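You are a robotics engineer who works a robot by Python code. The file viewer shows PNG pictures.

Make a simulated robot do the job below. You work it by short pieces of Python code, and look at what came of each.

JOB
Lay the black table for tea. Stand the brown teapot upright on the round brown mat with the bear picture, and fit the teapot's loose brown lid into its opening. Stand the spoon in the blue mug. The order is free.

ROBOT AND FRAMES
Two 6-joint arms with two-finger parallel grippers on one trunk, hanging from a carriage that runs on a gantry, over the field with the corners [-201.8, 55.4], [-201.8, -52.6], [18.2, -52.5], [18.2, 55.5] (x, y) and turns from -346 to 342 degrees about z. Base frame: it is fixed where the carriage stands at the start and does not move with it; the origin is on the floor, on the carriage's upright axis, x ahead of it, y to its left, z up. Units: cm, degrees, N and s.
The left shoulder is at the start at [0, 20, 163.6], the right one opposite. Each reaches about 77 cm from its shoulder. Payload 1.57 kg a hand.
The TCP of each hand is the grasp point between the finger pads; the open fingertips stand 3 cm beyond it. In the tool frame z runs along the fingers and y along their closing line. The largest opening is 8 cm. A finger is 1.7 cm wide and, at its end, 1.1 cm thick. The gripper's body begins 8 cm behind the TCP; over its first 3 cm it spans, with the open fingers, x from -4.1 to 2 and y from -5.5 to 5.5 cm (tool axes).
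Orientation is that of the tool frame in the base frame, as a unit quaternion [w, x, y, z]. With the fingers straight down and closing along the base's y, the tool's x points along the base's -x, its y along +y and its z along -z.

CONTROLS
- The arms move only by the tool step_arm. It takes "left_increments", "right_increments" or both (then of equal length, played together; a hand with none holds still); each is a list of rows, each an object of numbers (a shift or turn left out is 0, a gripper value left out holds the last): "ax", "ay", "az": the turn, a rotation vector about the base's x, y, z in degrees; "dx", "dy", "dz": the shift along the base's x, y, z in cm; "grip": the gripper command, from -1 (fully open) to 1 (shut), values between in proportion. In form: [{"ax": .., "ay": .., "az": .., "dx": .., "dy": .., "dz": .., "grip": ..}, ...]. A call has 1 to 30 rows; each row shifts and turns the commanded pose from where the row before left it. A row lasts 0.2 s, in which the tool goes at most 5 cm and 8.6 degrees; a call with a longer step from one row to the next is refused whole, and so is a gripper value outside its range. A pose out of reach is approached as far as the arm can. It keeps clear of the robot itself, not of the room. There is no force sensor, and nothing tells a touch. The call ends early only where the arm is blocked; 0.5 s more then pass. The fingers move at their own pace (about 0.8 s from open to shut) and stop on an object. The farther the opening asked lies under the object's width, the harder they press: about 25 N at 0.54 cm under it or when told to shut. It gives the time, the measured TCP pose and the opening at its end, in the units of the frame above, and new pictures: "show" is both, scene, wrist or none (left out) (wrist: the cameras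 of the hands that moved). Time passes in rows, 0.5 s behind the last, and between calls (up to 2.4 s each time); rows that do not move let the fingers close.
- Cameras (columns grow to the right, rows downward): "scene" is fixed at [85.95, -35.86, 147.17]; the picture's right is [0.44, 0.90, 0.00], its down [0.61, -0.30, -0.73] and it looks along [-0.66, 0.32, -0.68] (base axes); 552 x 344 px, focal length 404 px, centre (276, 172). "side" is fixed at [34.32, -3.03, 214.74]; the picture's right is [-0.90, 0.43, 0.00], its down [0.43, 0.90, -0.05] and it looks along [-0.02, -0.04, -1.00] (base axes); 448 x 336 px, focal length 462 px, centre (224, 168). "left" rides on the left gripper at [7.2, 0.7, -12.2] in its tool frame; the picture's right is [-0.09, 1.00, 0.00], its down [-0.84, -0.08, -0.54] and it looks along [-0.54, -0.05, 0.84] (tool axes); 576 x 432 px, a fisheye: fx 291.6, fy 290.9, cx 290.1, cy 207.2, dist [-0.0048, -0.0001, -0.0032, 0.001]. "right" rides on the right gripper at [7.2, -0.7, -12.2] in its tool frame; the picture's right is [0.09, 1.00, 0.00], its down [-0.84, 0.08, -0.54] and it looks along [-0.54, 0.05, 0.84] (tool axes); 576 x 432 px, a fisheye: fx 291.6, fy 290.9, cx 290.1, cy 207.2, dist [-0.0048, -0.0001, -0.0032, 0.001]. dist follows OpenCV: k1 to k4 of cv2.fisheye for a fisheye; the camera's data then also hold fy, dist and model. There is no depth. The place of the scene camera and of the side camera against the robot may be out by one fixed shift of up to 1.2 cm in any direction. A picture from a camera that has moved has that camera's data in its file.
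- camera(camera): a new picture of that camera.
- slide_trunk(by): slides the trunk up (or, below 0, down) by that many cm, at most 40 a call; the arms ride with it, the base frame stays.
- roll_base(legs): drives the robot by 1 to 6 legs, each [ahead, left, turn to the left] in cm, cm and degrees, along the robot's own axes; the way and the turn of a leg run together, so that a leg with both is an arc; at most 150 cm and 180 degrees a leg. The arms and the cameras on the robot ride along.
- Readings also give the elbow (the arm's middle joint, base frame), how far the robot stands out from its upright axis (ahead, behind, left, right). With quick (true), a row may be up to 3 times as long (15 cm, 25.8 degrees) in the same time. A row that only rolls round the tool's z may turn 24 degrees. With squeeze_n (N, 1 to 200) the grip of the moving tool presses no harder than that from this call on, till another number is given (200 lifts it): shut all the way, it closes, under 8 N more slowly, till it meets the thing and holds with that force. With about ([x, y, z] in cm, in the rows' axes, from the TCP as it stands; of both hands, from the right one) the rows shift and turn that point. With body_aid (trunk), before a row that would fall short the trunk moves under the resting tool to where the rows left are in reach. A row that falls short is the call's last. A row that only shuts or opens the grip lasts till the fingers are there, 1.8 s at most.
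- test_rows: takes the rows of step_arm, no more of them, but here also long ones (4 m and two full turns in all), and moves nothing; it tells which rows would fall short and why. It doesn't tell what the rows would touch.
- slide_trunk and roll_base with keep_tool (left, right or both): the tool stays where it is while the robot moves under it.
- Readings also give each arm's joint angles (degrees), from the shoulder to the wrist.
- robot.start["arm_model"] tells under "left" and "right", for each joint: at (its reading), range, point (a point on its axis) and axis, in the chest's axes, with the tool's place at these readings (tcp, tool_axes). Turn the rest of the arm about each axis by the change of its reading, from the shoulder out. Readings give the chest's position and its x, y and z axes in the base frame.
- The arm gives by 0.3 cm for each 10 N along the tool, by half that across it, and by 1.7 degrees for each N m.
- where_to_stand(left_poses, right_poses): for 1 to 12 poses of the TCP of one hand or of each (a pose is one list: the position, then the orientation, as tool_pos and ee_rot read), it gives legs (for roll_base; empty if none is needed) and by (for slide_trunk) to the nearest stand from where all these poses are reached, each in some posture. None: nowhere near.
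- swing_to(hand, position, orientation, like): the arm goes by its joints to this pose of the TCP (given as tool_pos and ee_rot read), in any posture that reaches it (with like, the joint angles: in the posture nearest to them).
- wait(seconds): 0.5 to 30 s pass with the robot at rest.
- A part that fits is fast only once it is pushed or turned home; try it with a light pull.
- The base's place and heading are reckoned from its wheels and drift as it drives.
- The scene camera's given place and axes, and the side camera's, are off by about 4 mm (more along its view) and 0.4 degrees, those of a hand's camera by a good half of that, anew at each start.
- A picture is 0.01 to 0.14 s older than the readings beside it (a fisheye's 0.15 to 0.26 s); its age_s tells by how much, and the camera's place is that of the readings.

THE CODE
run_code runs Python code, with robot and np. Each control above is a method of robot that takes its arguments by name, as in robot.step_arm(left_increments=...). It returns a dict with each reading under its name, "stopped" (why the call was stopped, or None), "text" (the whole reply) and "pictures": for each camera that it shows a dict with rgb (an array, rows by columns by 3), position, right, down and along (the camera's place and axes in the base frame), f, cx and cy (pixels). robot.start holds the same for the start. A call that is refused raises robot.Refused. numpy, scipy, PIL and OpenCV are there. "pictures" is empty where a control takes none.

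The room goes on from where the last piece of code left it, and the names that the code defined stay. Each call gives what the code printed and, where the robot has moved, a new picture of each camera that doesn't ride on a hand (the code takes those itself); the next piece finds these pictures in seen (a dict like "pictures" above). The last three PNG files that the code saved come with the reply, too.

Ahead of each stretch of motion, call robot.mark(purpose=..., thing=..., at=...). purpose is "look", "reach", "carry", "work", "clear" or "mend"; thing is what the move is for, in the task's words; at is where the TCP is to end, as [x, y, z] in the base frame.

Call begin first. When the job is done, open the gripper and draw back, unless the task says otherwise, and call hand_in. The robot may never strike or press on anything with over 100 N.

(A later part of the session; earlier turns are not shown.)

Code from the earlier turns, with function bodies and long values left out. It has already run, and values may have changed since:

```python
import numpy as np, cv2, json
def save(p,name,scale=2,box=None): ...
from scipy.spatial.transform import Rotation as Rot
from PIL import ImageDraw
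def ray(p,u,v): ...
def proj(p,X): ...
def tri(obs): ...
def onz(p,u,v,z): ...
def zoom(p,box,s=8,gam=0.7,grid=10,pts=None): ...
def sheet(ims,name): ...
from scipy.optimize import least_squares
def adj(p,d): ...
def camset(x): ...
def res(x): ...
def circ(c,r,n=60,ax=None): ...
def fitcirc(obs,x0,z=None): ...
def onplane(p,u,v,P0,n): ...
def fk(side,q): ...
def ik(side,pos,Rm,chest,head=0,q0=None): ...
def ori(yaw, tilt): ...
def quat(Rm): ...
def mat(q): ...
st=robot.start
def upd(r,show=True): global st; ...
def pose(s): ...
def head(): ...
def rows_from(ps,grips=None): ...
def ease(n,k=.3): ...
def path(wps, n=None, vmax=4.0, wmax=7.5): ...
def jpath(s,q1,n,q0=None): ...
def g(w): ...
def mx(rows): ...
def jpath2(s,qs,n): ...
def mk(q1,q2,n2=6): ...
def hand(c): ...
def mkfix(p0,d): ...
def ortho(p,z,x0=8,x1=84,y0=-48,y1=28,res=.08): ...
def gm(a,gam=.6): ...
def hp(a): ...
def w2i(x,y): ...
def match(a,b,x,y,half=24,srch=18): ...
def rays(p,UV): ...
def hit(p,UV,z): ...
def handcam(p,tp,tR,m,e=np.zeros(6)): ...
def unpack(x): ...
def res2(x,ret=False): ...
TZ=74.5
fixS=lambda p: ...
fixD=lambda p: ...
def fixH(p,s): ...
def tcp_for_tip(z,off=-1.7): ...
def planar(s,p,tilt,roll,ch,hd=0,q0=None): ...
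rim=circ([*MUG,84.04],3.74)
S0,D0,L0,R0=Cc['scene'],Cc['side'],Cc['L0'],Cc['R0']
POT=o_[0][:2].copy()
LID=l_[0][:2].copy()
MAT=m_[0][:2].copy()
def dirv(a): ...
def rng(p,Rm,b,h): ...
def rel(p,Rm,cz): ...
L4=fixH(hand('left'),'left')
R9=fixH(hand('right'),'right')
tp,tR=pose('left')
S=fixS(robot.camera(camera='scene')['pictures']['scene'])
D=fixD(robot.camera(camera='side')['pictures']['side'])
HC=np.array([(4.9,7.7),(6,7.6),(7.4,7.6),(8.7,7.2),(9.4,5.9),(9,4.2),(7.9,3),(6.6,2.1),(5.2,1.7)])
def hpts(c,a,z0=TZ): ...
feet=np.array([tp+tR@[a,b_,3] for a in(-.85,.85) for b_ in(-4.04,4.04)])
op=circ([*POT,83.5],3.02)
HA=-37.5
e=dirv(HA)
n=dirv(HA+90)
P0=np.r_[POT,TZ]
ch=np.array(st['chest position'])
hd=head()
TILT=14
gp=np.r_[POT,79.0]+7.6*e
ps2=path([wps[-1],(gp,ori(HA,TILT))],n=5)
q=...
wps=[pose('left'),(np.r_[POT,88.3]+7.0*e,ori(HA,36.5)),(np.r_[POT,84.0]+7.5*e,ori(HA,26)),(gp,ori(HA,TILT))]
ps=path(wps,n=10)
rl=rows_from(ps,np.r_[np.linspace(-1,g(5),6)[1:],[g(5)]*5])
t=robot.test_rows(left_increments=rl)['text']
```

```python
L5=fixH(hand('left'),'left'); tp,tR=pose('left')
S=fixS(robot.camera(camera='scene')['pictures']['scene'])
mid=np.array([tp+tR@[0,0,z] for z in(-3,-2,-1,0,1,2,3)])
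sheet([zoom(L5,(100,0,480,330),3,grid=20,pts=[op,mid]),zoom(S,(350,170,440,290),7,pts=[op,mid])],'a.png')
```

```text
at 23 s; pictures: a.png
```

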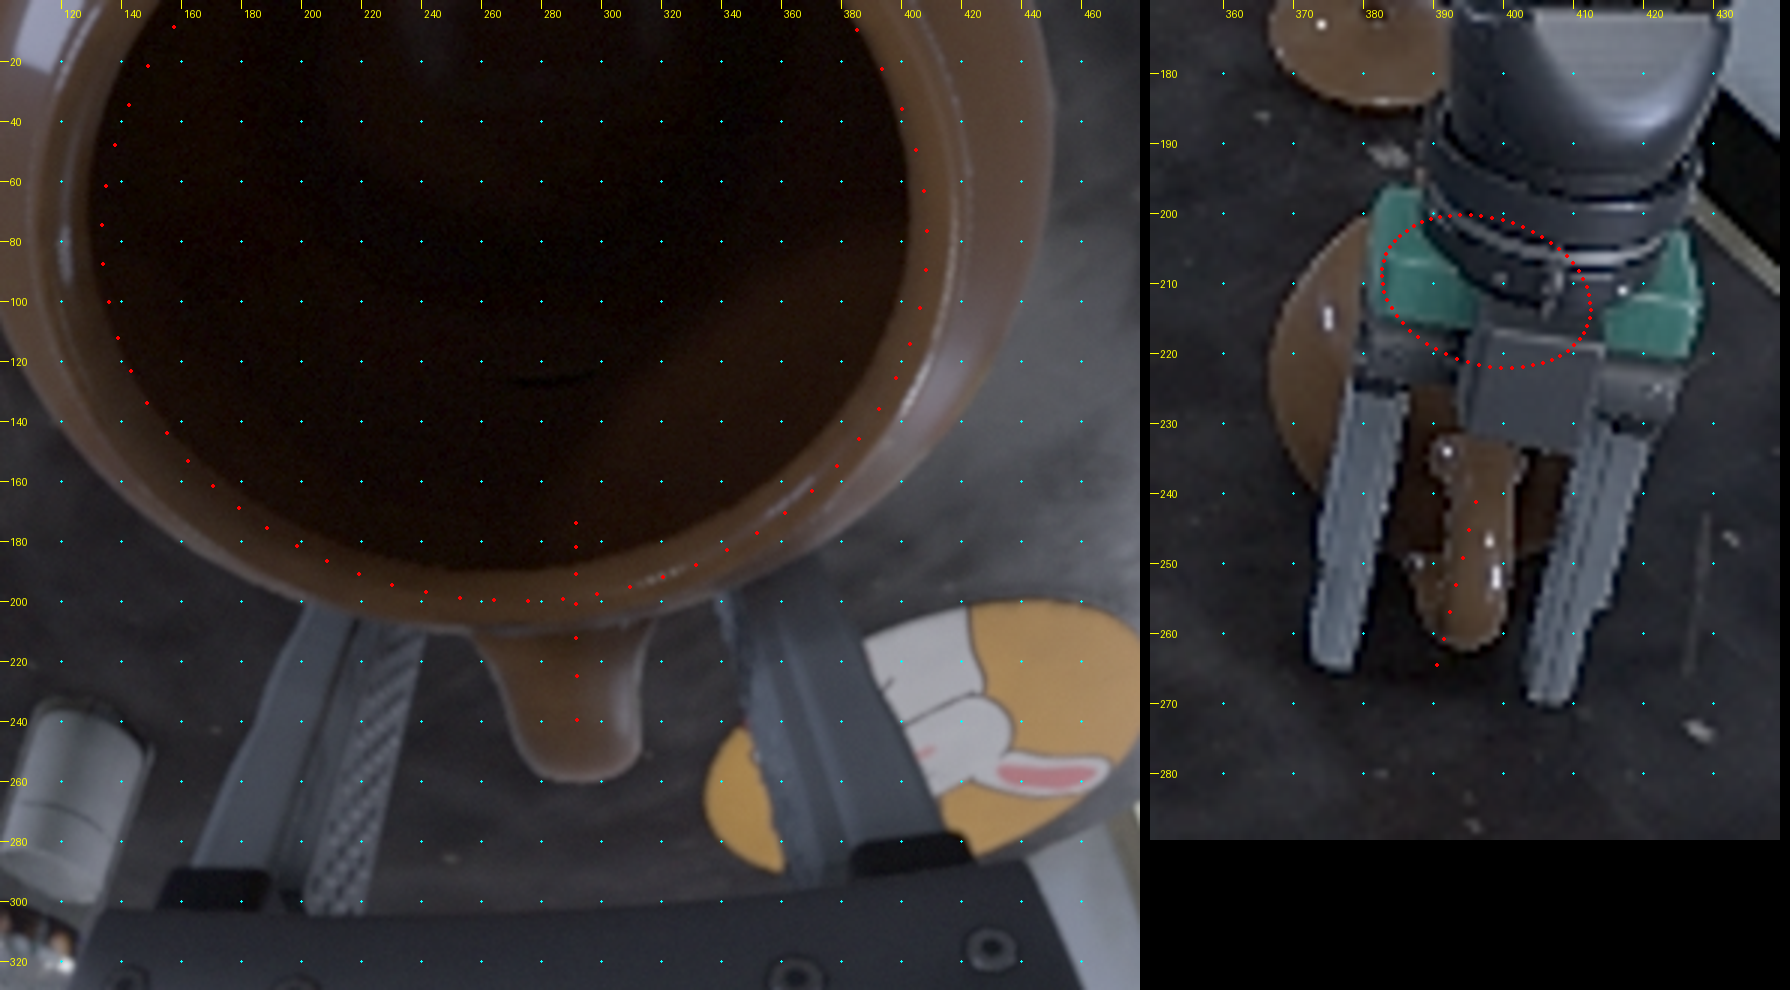

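```python
upd(robot.step_arm(left_increments=[{'grip':g(2.6)},{'grip':1},{}]))
T_g=pose('left'); L6raw=hand('left'); L6=fixH(L6raw,'left')
if 1.2<st['left_grip_width']<2.8:
    robot.mark(purpose='carry',thing='brown teapot',at=[float(v) for v in np.r_[MAT,79.3]+7.6*dirv(-75)])
    upd(robot.slide_trunk(by=3.5))
```

```text
t 24.7 stopped None
left [51.83, 6.75, 79.13] [0.117, 0.318, 0.94, -0.038] w 1.8 [9.1, 23.2, 0.0, 37.6, 3.7, -46.9, -13.5]
right [15.03, -35.0, 94.83] [0.42, 0.393, 0.791, -0.209] w 3.98 [16.9, -20.3, 0.0, 106.4, -1.4, -30.0, 1.6]
chest [5.45, 8.66, 141.8] base [5.62, 8.93, -35.2]
t 25.9 stopped None
left [51.77, 6.77, 82.53] [0.123, 0.318, 0.939, -0.041] w 1.76 [9.2, 22.4, 0.0, 38.6, 4.0, -46.5, -13.8]
right [14.72, -34.97, 98.32] [0.42, 0.394, 0.79, -0.21] w 3.98 [17.0, -20.4, 0.0, 106.5, -1.2, -30.0, 1.4]
chest [5.43, 8.57, 145.33] base [5.62, 8.93, -35.2]
at 26 s; pictures: scene, side
```

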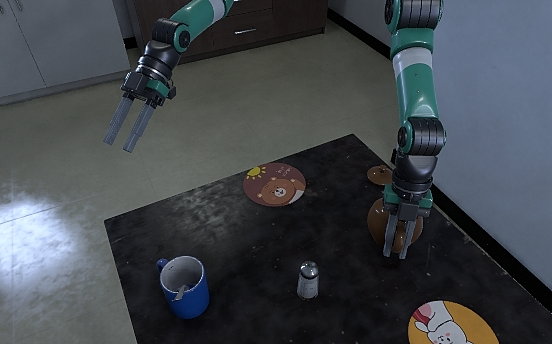

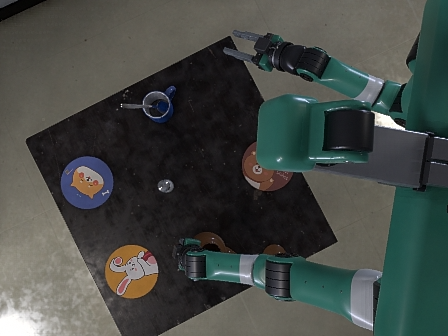

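```python
L7=fixH(hand('left'),'left'); tp,tR=pose('left')
S=fixS(robot.camera(camera='scene')['pictures']['scene'])
sheet([zoom(L6,(80,0,500,330),2,grid=20),zoom(L7,(80,0,500,330),2,grid=20)],'a.png')
zoom(S,(340,150,450,290),6).save('b.png')
```

```text
at 26 s; pictures: a.png, b.png
```

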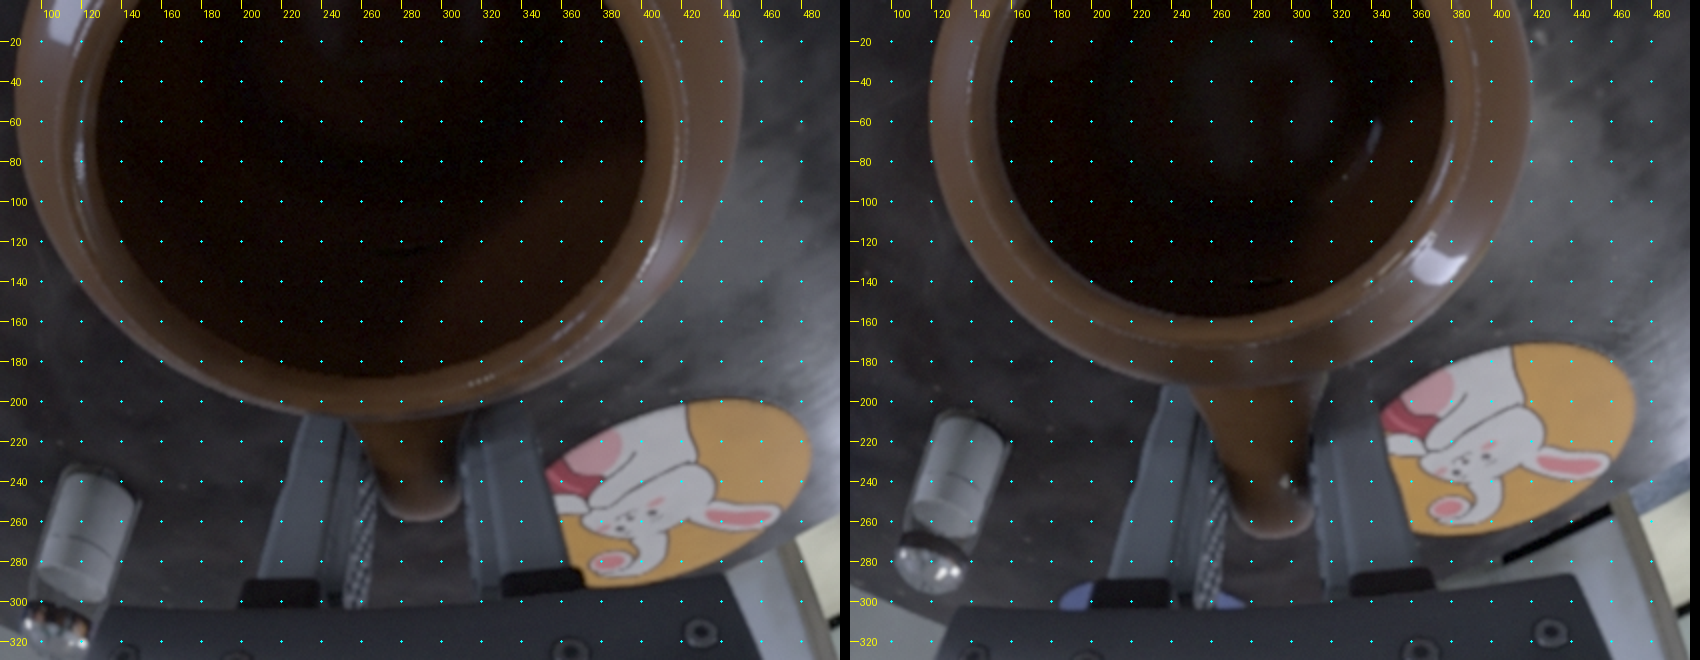

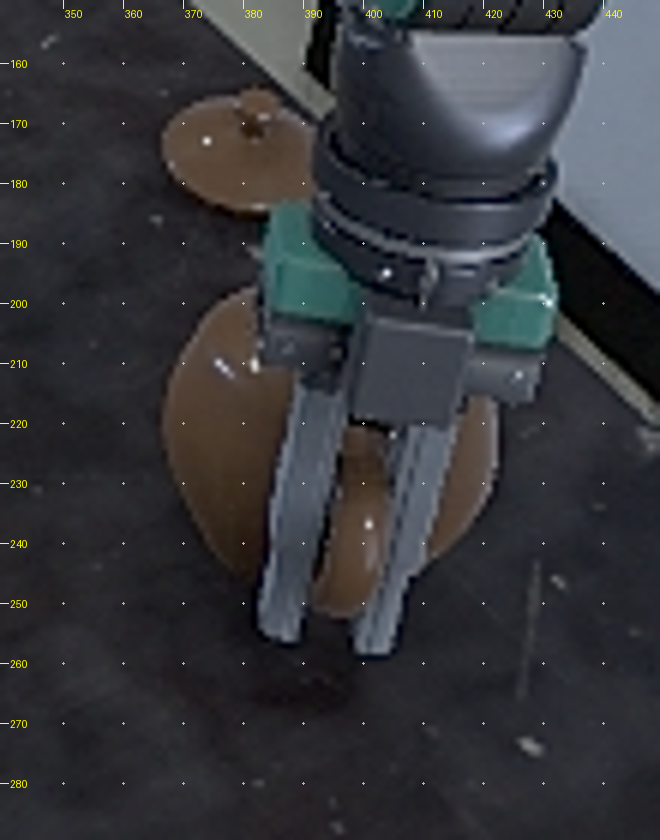

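```python
def edge_pts(p,c0,r0,angs,span=25,sign=1):
    # dark opening edge along radial lines
    a=np.asarray(p['rgb']).astype(np.float32); I=cv2.GaussianBlur(np.log(a[...,0]+6),(0,0),1.0); out=[]
    for t in np.radians(angs):
        rs=np.arange(r0-span,r0+span,.25); u=c0[0]+rs*np.cos(t);v=c0[1]+rs*np.sin(t)
        ok=(v>1)&(v<430)&(u>1)&(u<574)
        if ok.sum()<20: continue
        val=cv2.remap(I,u[ok].astype(np.float32)[None],v[ok].astype(np.float32)[None],cv2.INTER_LINEAR)[0]
        k=np.argmax(sign*np.gradient(val)); out.append((u[ok][k],v[ok][k]))
    return np.array(out)
def fit3(p,UV,c0,r,n0=None):
    d=rays(p,UV);o=p['position']
    def f(x):
        nn=Rot.from_rotvec(np.radians([x[3],x[4],0])).apply([0,0,1]) if n0 is None else n0
        X=o+d*(((x[:3]-o)@nn)/(d@nn))[:,None]; return np.r_[np.linalg.norm(X-x[:3],axis=1)-r,1e-4*x[3:]]
    s=least_squares(f,np.r_[c0,0,0],loss='soft_l1',f_scale=.02); nn=Rot.from_rotvec(np.radians([s.x[3],s.x[4],0])).apply([0,0,1]) if n0 is None else n0
    return s.x[:3],nn,np.median(np.abs(s.fun))
A=np.arange(-24,206,5.)
E6=edge_pts(L6,(265,58),135,A,18);E7=edge_pts(L7,(264,48),112,A,14)
c6,n6,e6=fit3(L6,E6,[*POT,83.5],3.02);c7,n7,e7=fit3(L7,E7,[*POT,85.5],3.02,None)
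print(c6,n6,e6);print(c7,n7,e7,np.degrees(np.arccos(n7[2])))
def dots(p,box,s,UV,**k):
    im=zoom(p,box,s,**k);d=ImageDraw.Draw(im)
    for u,v in UV:
        x=(u-box[0]+.5)*s;y=(v-box[1]+.5)*s;d.ellipse([x-1.5,y-1.5,x+1.5,y+1.5],fill=(0,255,0))
    return im
L7b=fixH(hand('left'),'left');D=fixD(robot.camera(camera='side')['pictures']['side']);R10=fixH(hand('right'),'right')
sheet([dots(L6,(80,0,500,330),2,E6,grid=20),dots(L7b,(80,0,500,330),2,E7,grid=20)],'a.png')
zoom(D,(170,215,300,290),8).save('b.png')
```

```text
[45.6  11.52 83.36] [0.03 0.   1.  ] 0.006007347660815121
[45.38 11.77 84.99] [-0.06  0.23  0.97] 0.006952979144424498 13.530931216848662
at 26 s; pictures: a.png, b.png
```

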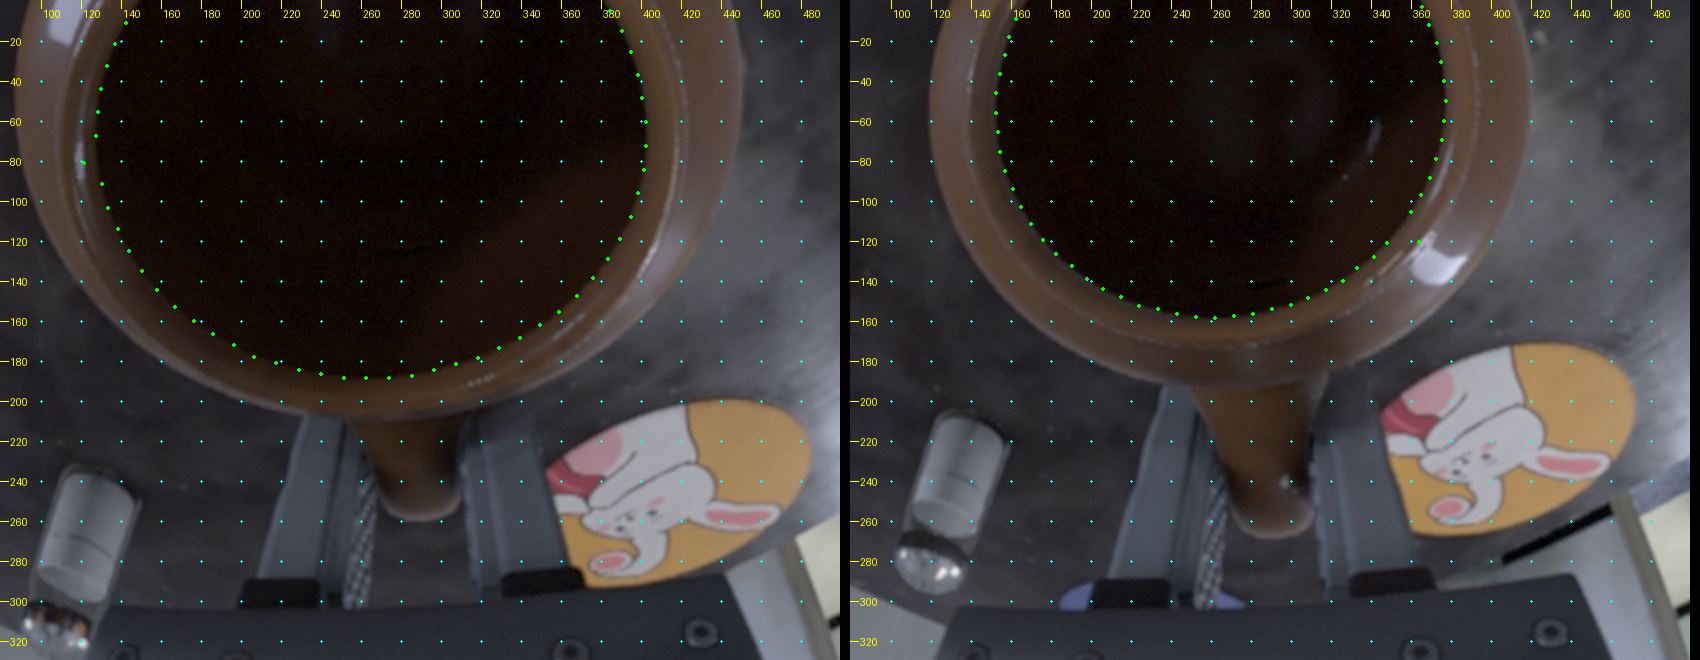

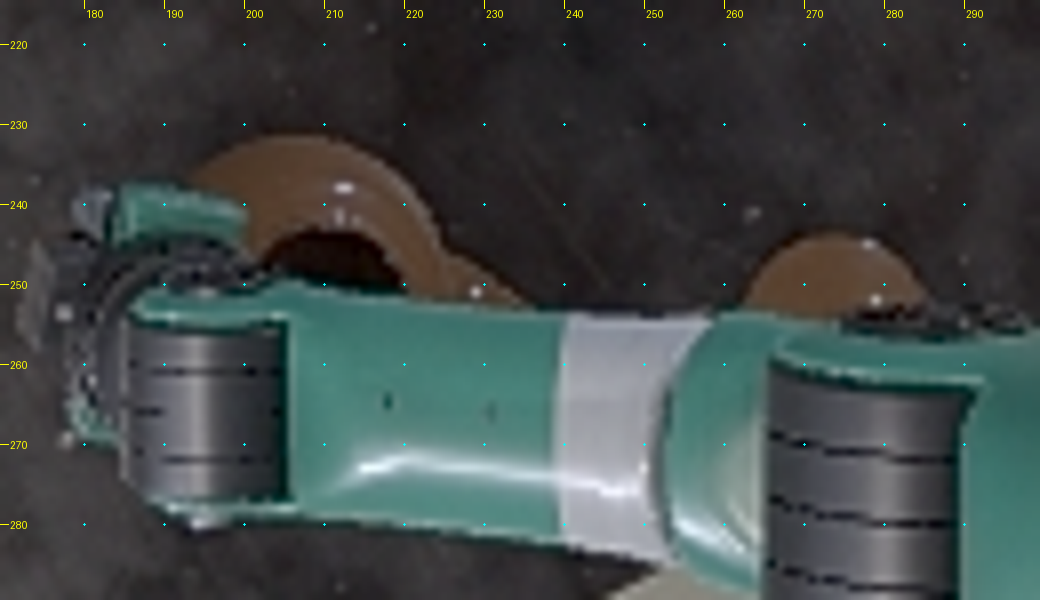

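```python
def potfit(p,UV,c0):
    tp,tR=pose('left'); best=None
    for ph in np.arange(-20,40,1.):
        hy=tR[:,1]; nn=Rot.from_rotvec(hy*np.radians(ph)).apply([0,0,1]); c,_,er=fit3(p,UV,c0,3.02,nn)
        if best is None or er<best[0]: best=(er,ph,c,nn)
    return best
print(potfit(L7,E7,c7))
tp,tR=pose('left'); ch=np.array(st['chest position']);hd=head()
nn=Rot.from_rotvec(tR[:,1]*np.radians(-13.0)).apply([0,0,1]); print(nn)
cT=tR.T@(c7+[.12,-.04,.1]-tp); nT=tR.T@nn; baseT=cT-9.0*nT; print(cT,nT,baseT,tp+tR@baseT)
tilt0=np.degrees(np.arccos(-tR[2,2])); LEV=tilt0+13.0; print(tilt0,LEV)
def tcp_for_base(xy,z,Rm): return np.r_[xy,z]-Rm@baseT
wps=[pose('left')]
for xy,z,a,t_ in [((44.6,9.6),77.8,-41,21),((35,1.0),78.8,-56,LEV),(MAT,78.2,-76,LEV)]:
    Rm=ori(a,t_); wps.append((tcp_for_base(xy,z,Rm),Rm))
ps=path(wps,n=18); q=st['left_joint angles']
for p,r in ps:
    q,e_=ik('left',p,r,ch,hd,q); b_=p+r@baseT; ax=r@nT; tl=np.degrees(np.arccos(ax[2]))
    print(p,q[[0,1,3,4,5,6]],round(e_,2),'base',b_,round(tl,1),'low',round(b_[2]-3.5*np.sin(np.radians(tl)),1))
rl=rows_from(ps); print(mx(rl),robot.test_rows(left_increments=rl)['text'])
```

```text
(np.float64(4.907185768843192e-14), np.float64(30.0), array([45.91, 11.93, 90.94]), array([ 0.4 , -0.3 ,  0.87]))
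[-0.18  0.14  0.97]
[ 7.06  0.13 -4.52] [-0.03  0.   -1.  ] [7.36 0.12 4.47] [47.11 10.5  76.32]
14.90171170046974 27.90171170046974
[51.77  6.77 82.53] [  9.4   22.38  38.64   4.   -46.46 -14.  ] 0.0 base [47.11 10.5  76.32] 13.0 low 75.5
[51.41  6.73 82.8 ] [  9.24  19.92  43.46   4.2  -48.08 -14.22] 0.0 base [46.84 10.43 76.51] 13.8 low 75.7
[50.74  6.62 83.32] [  8.9   16.12  50.67   4.6  -50.1  -14.63] 0.0 base [46.34 10.28 76.87] 15.2 low 76.0
[49.63  6.37 84.09] [  8.17  11.22  59.43   5.25 -51.83 -15.23] 0.0 base [45.51  9.96 77.44] 17.5 low 76.4
[48.11  5.91 84.71] [  6.84   6.81  66.42   6.03 -52.51 -15.89] 0.0 base [44.28  9.46 77.86] 19.5 low 76.7
[46.24  4.85 85.16] [  4.12   3.18  71.54   6.51 -52.29 -15.7 ] 0.0 base [42.69  8.39 78.16] 21.3 low 76.9
[44.06  2.98 85.6 ] [ -0.59   0.38  75.28   6.22 -51.3  -13.85] 0.0 base [40.85  6.53 78.44] 23.1 low 77.1
[41.88  0.82 85.93] [ -6.19  -1.19  77.29   5.14 -50.09 -10.87] 0.0 base [38.99  4.41 78.65] 24.5 low 77.2
[39.65 -1.23 86.13] [-11.97  -2.09  78.35   3.67 -49.05  -7.57] 0.0 base [37.04  2.42 78.77] 25.5 low 77.3
[37.28 -2.77 86.2 ] [-17.36  -2.99  79.26   2.22 -48.43  -4.6 ] 0.0 base [34.92  0.96 78.8 ] 26.0 low 77.3
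[34.78 -3.94 86.19] [-22.67  -3.98  80.18   0.73 -48.03  -1.68] 0.0 base [32.65 -0.11 78.78] 26.3 low 77.2
[32.19 -5.05 86.18] [-28.27  -4.66  80.75  -0.99 -47.72   1.65] 0.0 base [30.29 -1.13 78.74] 26.5 low 77.2
[29.51 -6.06 86.13] [-34.07  -5.02  80.95  -2.83 -47.53   5.23] 0.0 base [27.85 -2.05 78.69] 26.6 low 77.1
[26.75 -6.95 86.05] [-39.97  -5.06  80.76  -4.67 -47.48   8.9 ] 0.0 base [25.31 -2.85 78.6 ] 26.6 low 77.0
[24.39 -7.57 85.93] [-44.89  -4.85  80.31  -6.09 -47.54  11.92] 0.0 base [23.13 -3.41 78.5 ] 26.5 low 76.9
[22.5  -7.98 85.81] [-48.7   -4.54  79.75  -7.08 -47.63  14.19] 0.0 base [21.38 -3.75 78.39] 26.3 low 76.8
[21.14 -8.22 85.71] [-51.39  -4.25  79.25  -7.7  -47.71  15.74] 0.0 base [20.11 -3.95 78.3 ] 26.2 low 76.8
[20.31 -8.35 85.64] [-52.99  -4.05  78.9   -8.04 -47.76  16.65] 0.0 base [19.33 -4.05 78.24] 26.1 low 76.7
[19.86 -8.41 85.6 ] [-53.86  -3.93  78.7   -8.21 -47.78  17.12] 0.0 base [18.91 -4.09 78.2 ] 26.0 low 76.7
(np.float64(3.077578242545944), np.float64(3.4964992772453907)) every row is in reach
at 26 s; pictures: scene, side
```

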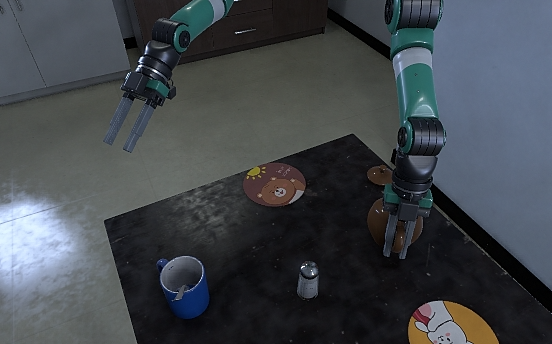

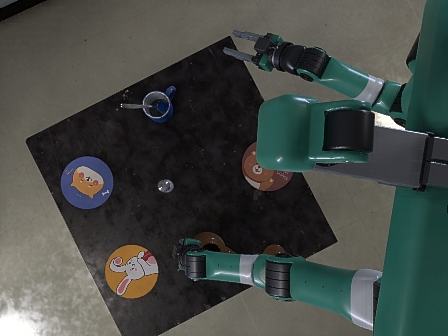

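```python
LEV=tilt0-13.0; UP=3.5
ch2=ch+[0,0,UP]
def plan(ch2,start,zend=77.9,aend=-12):
    wps=[start]
    for xy,z,a,t_ in [((36,2.0),79.6,-30,10),(MAT,zend,aend,LEV)]:
        Rm=ori(a,t_); wps.append((tcp_for_base(xy,z,Rm),Rm))
    return path(wps,n=17)
ps=plan(ch2,(tp+[0,0,UP],tR)); q=st['left_joint angles']
for p,r in ps:
    q,e_=ik('left',p,r,ch2,hd,q); b_=p+r@baseT; ax=r@nT; tl=np.degrees(np.arccos(ax[2]))
    print(p,q[[0,1,3,4,5,6]],round(e_,2),'base',b_,round(tl,1),'low',round(b_[2]-3.5*np.sin(np.radians(tl)),1))
rl=rows_from(ps); print(mx(rl),robot.test_rows(left_increments=rl)['text'])
```

```text
[51.77  6.77 86.03] [  9.4   22.38  38.64   4.   -46.46 -14.  ] 0.0 base [47.11 10.5  79.82] 13.0 low 79.0
[51.51  6.48 86.03] [  8.73  22.11  39.13   3.66 -46.75 -12.98] 0.0 base [46.83 10.21 79.83] 12.9 low 79.0
[50.99  5.93 86.01] [  7.39  21.65  39.97   3.01 -47.29 -10.98] 0.0 base [46.28  9.65 79.84] 12.6 low 79.1
[50.11  5.02 85.98] [  5.16  21.02  41.1    1.98 -48.07  -7.64] 0.0 base [45.34  8.73 79.85] 12.2 low 79.1
[48.86  3.79 85.91] [  2.05  20.36  42.19   0.64 -49.03  -2.97] 0.0 base [43.98  7.47 79.84] 11.6 low 79.1
[47.2   2.31 85.8 ] [ -1.9   19.81  42.99  -0.87 -50.08   2.99] 0.0 base [42.18  5.94 79.81] 10.8 low 79.2
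[45.25  0.8  85.63] [ -6.25  19.43  43.38  -2.3  -51.17   9.6 ] 0.0 base [40.06  4.35 79.75] 9.9 low 79.2
[43.24 -0.49 85.45] [-10.39  19.11  43.59  -3.38 -52.25  15.98] 0.0 base [37.85  2.96 79.67] 8.9 low 79.1
[41.16 -1.51 85.24] [-14.32  18.65  43.97  -4.12 -53.44  22.05] 0.0 base [35.58  1.81 79.58] 7.9 low 79.1
[39.01 -2.42 84.99] [-18.22  18.41  43.81  -4.59 -54.39  28.21] 0.0 base [33.22  0.74 79.45] 6.9 low 79.0
[36.79 -3.28 84.67] [-22.16  18.61  42.71  -4.81 -54.87  34.58] 0.0 base [30.78 -0.31 79.26] 5.7 low 78.9
[34.5  -4.05 84.29] [-26.11  19.2   40.75  -4.75 -54.89  41.11] 0.0 base [28.26 -1.31 79.03] 4.6 low 78.7
[32.14 -4.71 83.87] [-30.01  20.13  37.97  -4.4  -54.38  47.71] 0.0 base [25.67 -2.25 78.75] 3.3 low 78.5
[30.   -5.19 83.45] [-33.42  21.23  34.8   -3.85 -53.43  53.56] 0.0 base [23.33 -2.99 78.47] 2.2 low 78.3
[28.3  -5.47 83.11] [-36.05  22.29  31.81  -3.25 -52.29  58.09] 0.0 base [21.47 -3.51 78.24] 1.3 low 78.2
[27.07 -5.62 82.85] [-37.91  23.18  29.31  -2.74 -51.2   61.31] 0.0 base [20.13 -3.83 78.06] 0.6 low 78.0
[26.32 -5.69 82.69] [-39.02  23.79  27.62  -2.39 -50.41  63.23] 0.0 base [19.32 -4.01 77.96] 0.2 low 77.9
[25.94 -5.71 82.61] [-39.59  24.13  26.67  -2.21 -49.95  64.21] 0.0 base [18.91 -4.09 77.9 ] 0.1 low 77.9
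(np.float64(2.488464707345746), np.float64(3.067345936374706)) every row is in reach
at 26 s; pictures: scene, side
```

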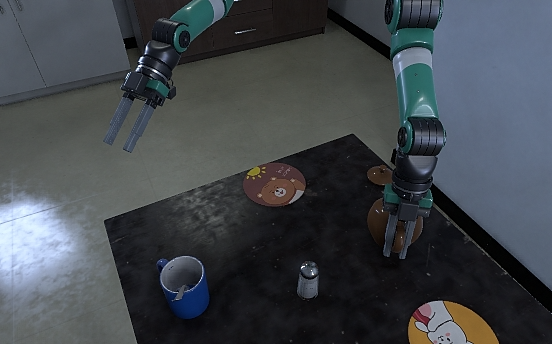

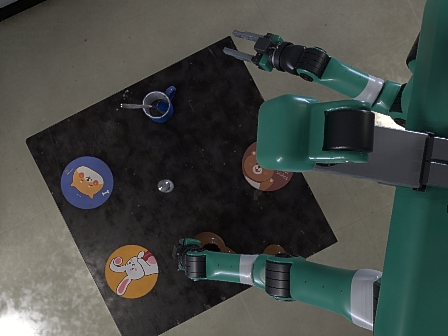

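```python
upd(robot.slide_trunk(by=UP))
L8=fixH(hand('left'),'left'); E8=edge_pts(L8,(264,48),112,A,22)
tp,tR=pose('left'); c8,_,e8=fit3(L8,E8,tp+tR@cT,3.02,tR@nT); print(tR.T@(c8-tp),cT,e8)
dots(L8,(80,0,500,330),2,E8,grid=20).save('a.png')
if np.linalg.norm(tR.T@(c8-tp)-cT)<.5:
    wps=[pose('left')]
    for xy,z,a,t_ in [((36,2.0),79.3,-30,11),(MAT,78.3,-12,LEV+.5)]:
        Rm=ori(a,t_); wps.append((tcp_for_base(xy,z,Rm),Rm))
    rl=rows_from(path(wps,n=18)); t=robot.test_rows(left_increments=rl)['text'];print(t)
    if t.startswith('every'):
        robot.mark(purpose='carry',thing='brown teapot',at=[float(v) for v in tcp_for_base(MAT,74.68,Rm)])
        upd(robot.step_arm(left_increments=rl))
```

```text
t 27.2 stopped None
left [51.83, 6.72, 86.14] [0.119, 0.318, 0.94, -0.039] w 1.76 [9.2, 22.5, 0.0, 39.1, 3.8, -47.6, -13.6]
right [14.84, -35.01, 101.71] [0.42, 0.394, 0.79, -0.21] w 3.98 [16.9, -20.4, 0.0, 106.7, -1.5, -30.2, 1.7]
chest [5.45, 8.65, 148.81] base [5.62, 8.93, -35.2]
[ 7.19 -0.03 -4.49] [ 7.06  0.13 -4.52] 0.012665400903407953
every row is in reach
t 31.2 stopped None
left [25.78, -5.61, 83.04] [0.018, 0.105, 0.994, -0.003] w 1.76 [-40.1, 20.9, 0.0, 34.7, -2.4, -54.4, 64.6]
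right [14.87, -34.97, 101.73] [0.42, 0.394, 0.79, -0.21] w 3.98 [16.8, -20.4, 0.0, 106.6, -1.6, -30.1, 1.9]
chest [5.37, 8.72, 148.75] base [5.62, 8.93, -35.2]
at 31 s; pictures: scene, side, a.png
```

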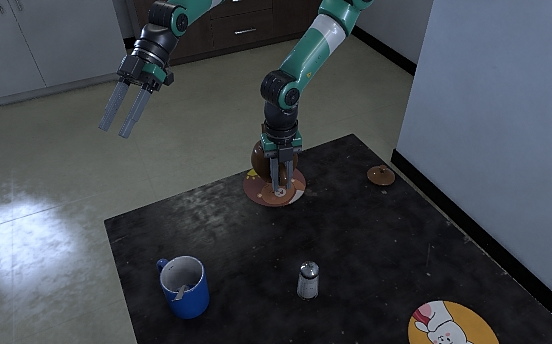

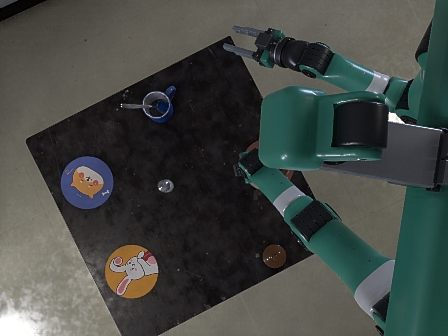

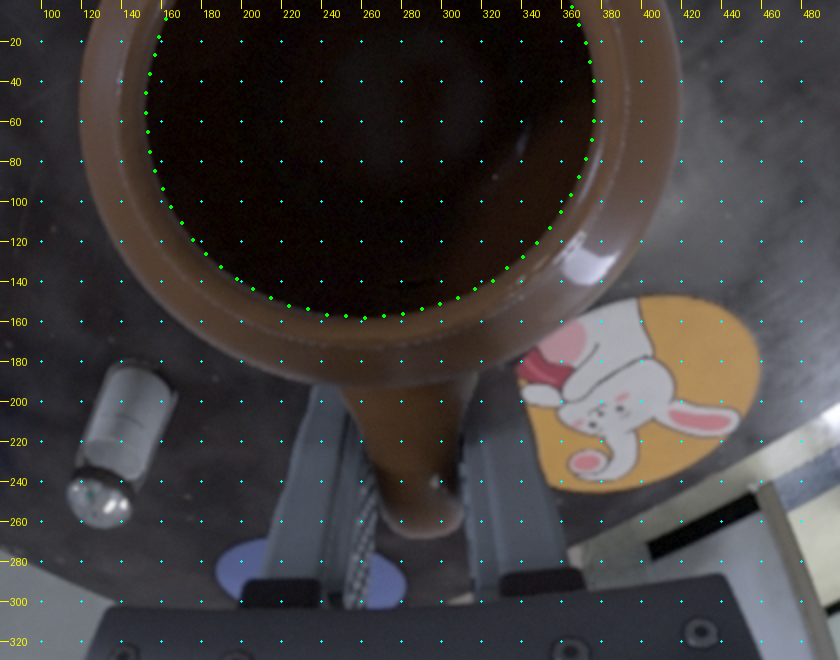

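```python
L9=fixH(hand('left'),'left'); E9=edge_pts(L9,(264,48),112,A,22)
tp,tR=pose('left'); c9,_,e9=fit3(L9,E9,tp+tR@cT,3.02,tR@nT); print(tR.T@(c9-tp),cT,e9,c9, 'base',tp+tR@baseT, tR@nT)
S=fixS(robot.camera(camera='scene')['pictures']['scene']);R11=fixH(hand('right'),'right')
sheet([dots(L9,(60,0,520,330),2,E9,grid=20,pts=[circ([*MAT,74.68],8)]),zoom(S,(230,120,320,215),8,pts=[circ([*MAT,74.68],8),circ(tp+tR@baseT+[0,0,5.2],5.6)])],'a.png')
save(R11,'b.png',2)
```

```text
[ 7.07  0.   -4.43] [ 7.06  0.13 -4.52] 0.012972661491178261 [18.72 -4.09 87.21] base [18.77 -4.   78.3 ] [-0.  0.  1.]
at 31 s; pictures: a.png, b.png
```

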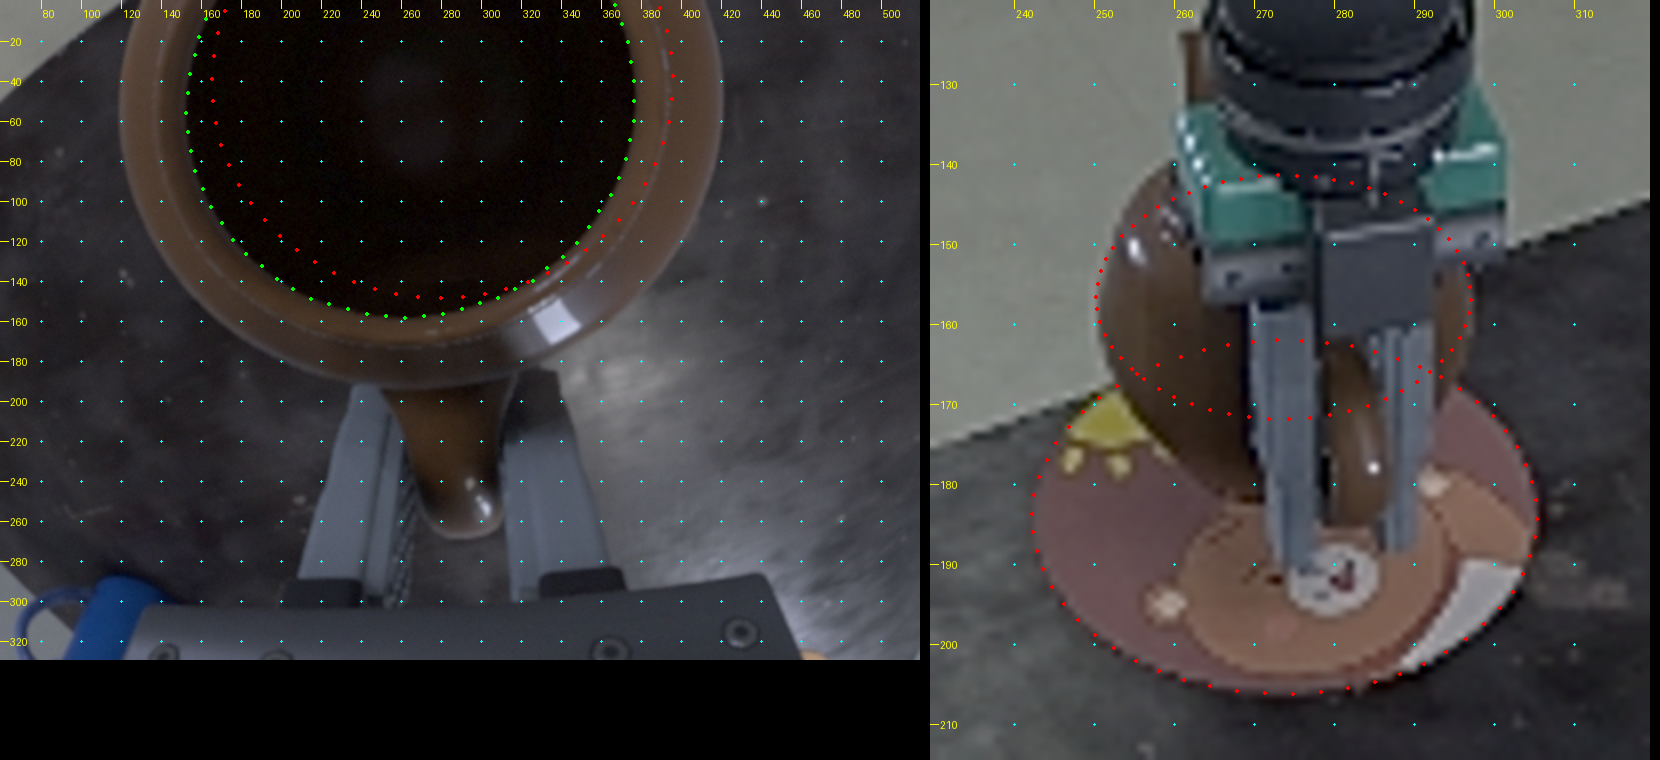

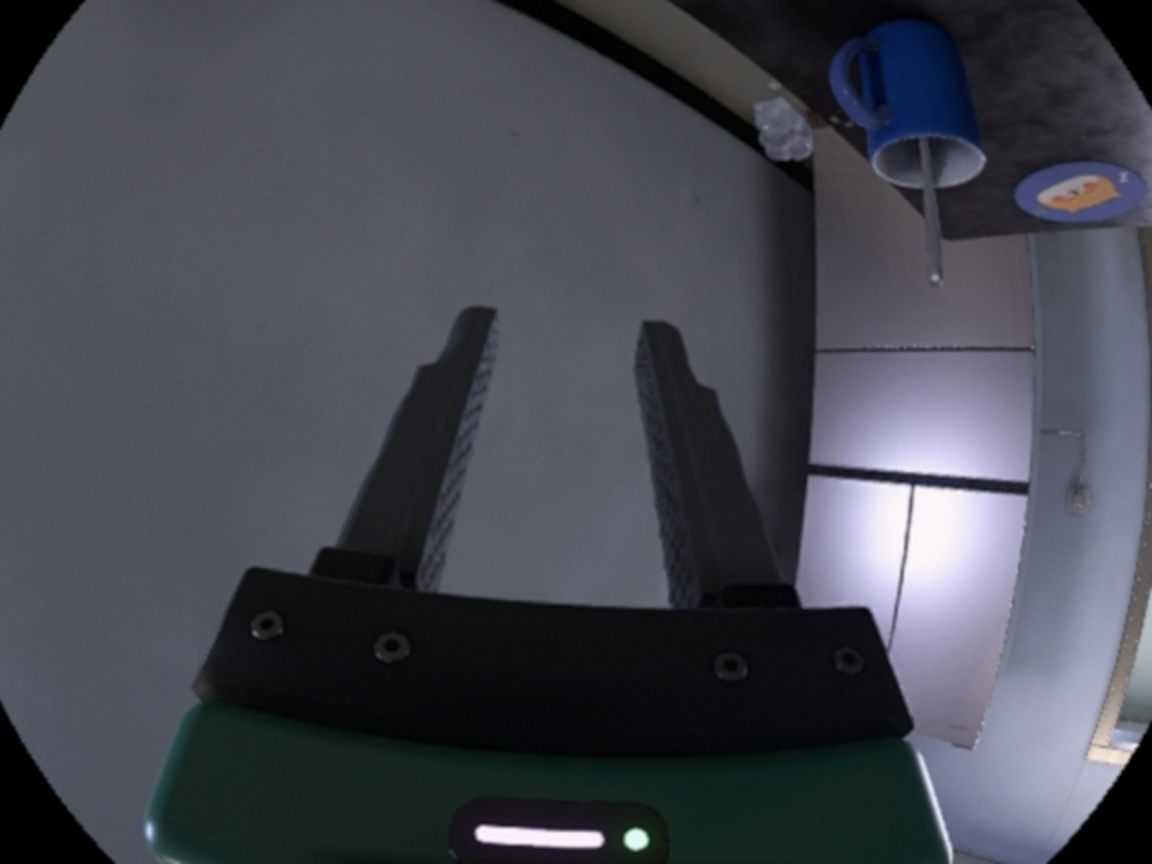

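```python
upd(robot.slide_trunk(by=-3.7))
```

```text
t 32.4 stopped None
left [25.86, -5.58, 79.58] [0.012, 0.105, 0.994, -0.003] w 1.76 [-39.5, 21.5, 0.0, 33.5, -1.5, -54.3, 63.5]
right [14.96, -34.98, 98.09] [0.42, 0.393, 0.79, -0.209] w 3.98 [16.7, -20.3, 0.0, 106.3, -1.8, -29.9, 2.1]
chest [5.48, 8.74, 145.16] base [5.62, 8.94, -35.2]
at 32 s; pictures: scene, side
```

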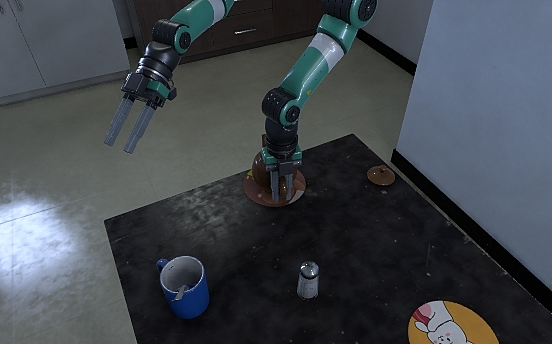

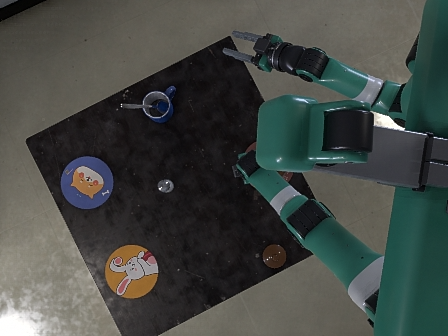

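```python
L10=fixH(hand('left'),'left'); E10=edge_pts(L10,(264,48),112,A,22)
tp,tR=pose('left'); c10,_,e10=fit3(L10,E10,tp+tR@cT,3.02,tR@nT); print(tR.T@(c10-tp),e10,c10, 'base',tp+tR@baseT, tR@nT)
S=fixS(robot.camera(camera='scene')['pictures']['scene'])
sheet([dots(L10,(60,0,520,330),2,E9,grid=20),zoom(S,(230,120,320,215),8,pts=[circ([*MAT,74.68],8),circ([*MAT,74.68+5.2],5.6)])],'a.png')
```

```text
[ 7.17 -0.07 -4.29] 0.015848751431873476 [18.73 -4.12 83.7 ] base [18.79 -3.96 74.93] [0.01 0.   1.  ]
at 32 s; pictures: a.png
```

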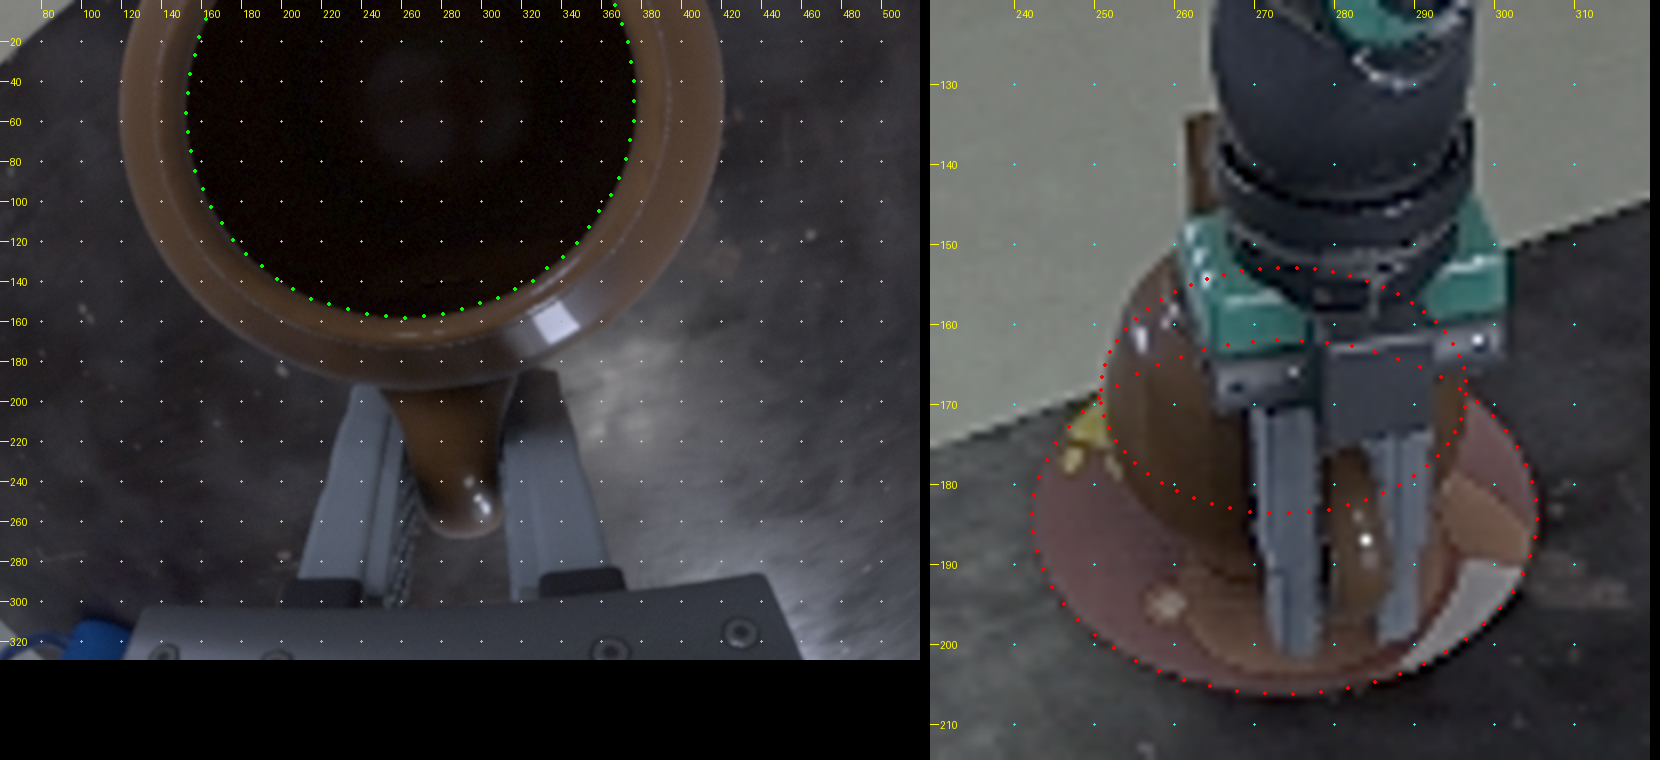

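```python
tp,tR=pose('left')
robot.mark(purpose='clear',thing='brown teapot',at=[float(tp[0]),float(tp[1]),float(tp[2]+9.3)])
upd(robot.step_arm(left_increments=[{'grip':g(2.4)},{'grip':g(4.4)}]),False)
print(st['left_grip_width'])
if st['left_grip_width']>3.8: upd(robot.slide_trunk(by=9.3))
```

```text
4.37
t 35.5 stopped None
left [25.9, -5.64, 88.51] [0.016, 0.103, 0.995, -0.004] w 4.37 [-39.7, 21.3, 0.0, 33.4, -1.9, -53.6, 64.0]
right [14.97, -35.04, 107.35] [0.42, 0.394, 0.79, -0.21] w 3.98 [16.9, -20.3, 0.0, 106.3, -1.5, -29.9, 1.8]
chest [5.44, 8.64, 154.31] base [5.62, 8.94, -35.2]
at 35 s; pictures: scene, side
```

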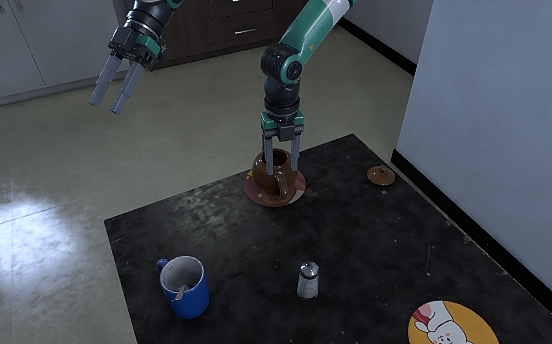

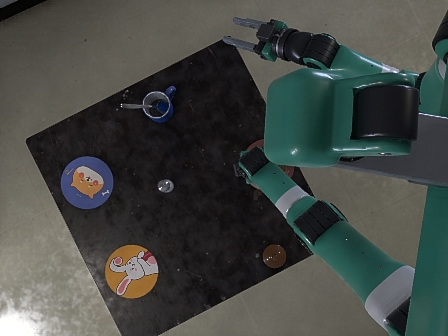

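```python
L11=fixH(hand('left'),'left'); tp,tR=pose('left')
uv=proj(L11,circ([18.75,-4.1,83.65],3.02)); c0=(uv.max(0)+uv.min(0))/2; r0=(uv.max(0)-uv.min(0)).mean()/2
E11=edge_pts(L11,c0,r0,np.arange(0,360,6.),9); E11=E11[E11[:,1]>3]
c11,_,e11=fit3(L11,E11,[18.75,-4.1,83.65],3.02,np.array([0,0,1.])); print(c11,e11)
for z in(83.5,83.65,83.8): print(z,fitcirc([(L11,E11)],[18,-4,z,3],z=z))
S=fixS(robot.camera(camera='scene')['pictures']['scene']);D=fixD(robot.camera(camera='side')['pictures']['side'])
dots(L11,(100,0,576,300),3,E11,grid=20,pts=[circ([*MAT,74.68],8),circ([*LID,75.44],3.58)]).save('a.png')
sheet([zoom(S,(230,120,410,215),6,pts=[circ([*MAT,74.68],8),circ(c11,3.02),circ([*LID,75.44],3.58)]),zoom(D,(250,230,300,280),10,pts=[circ([*LID,75.44],3.58)])],'b.png')
```

```text
[19.29 -4.23 83.89] 0.015864609887065395
83.5 (array([19.31, -4.25, 83.5 ,  3.09]), np.float64(0.054094401475396126))
83.65 (array([19.3 , -4.24, 83.64,  3.06]), np.float64(0.05361962188693248))
83.8 (array([19.29, -4.23, 83.77,  3.04]), np.float64(0.053148932202408794))
at 35 s; pictures: a.png, b.png
```

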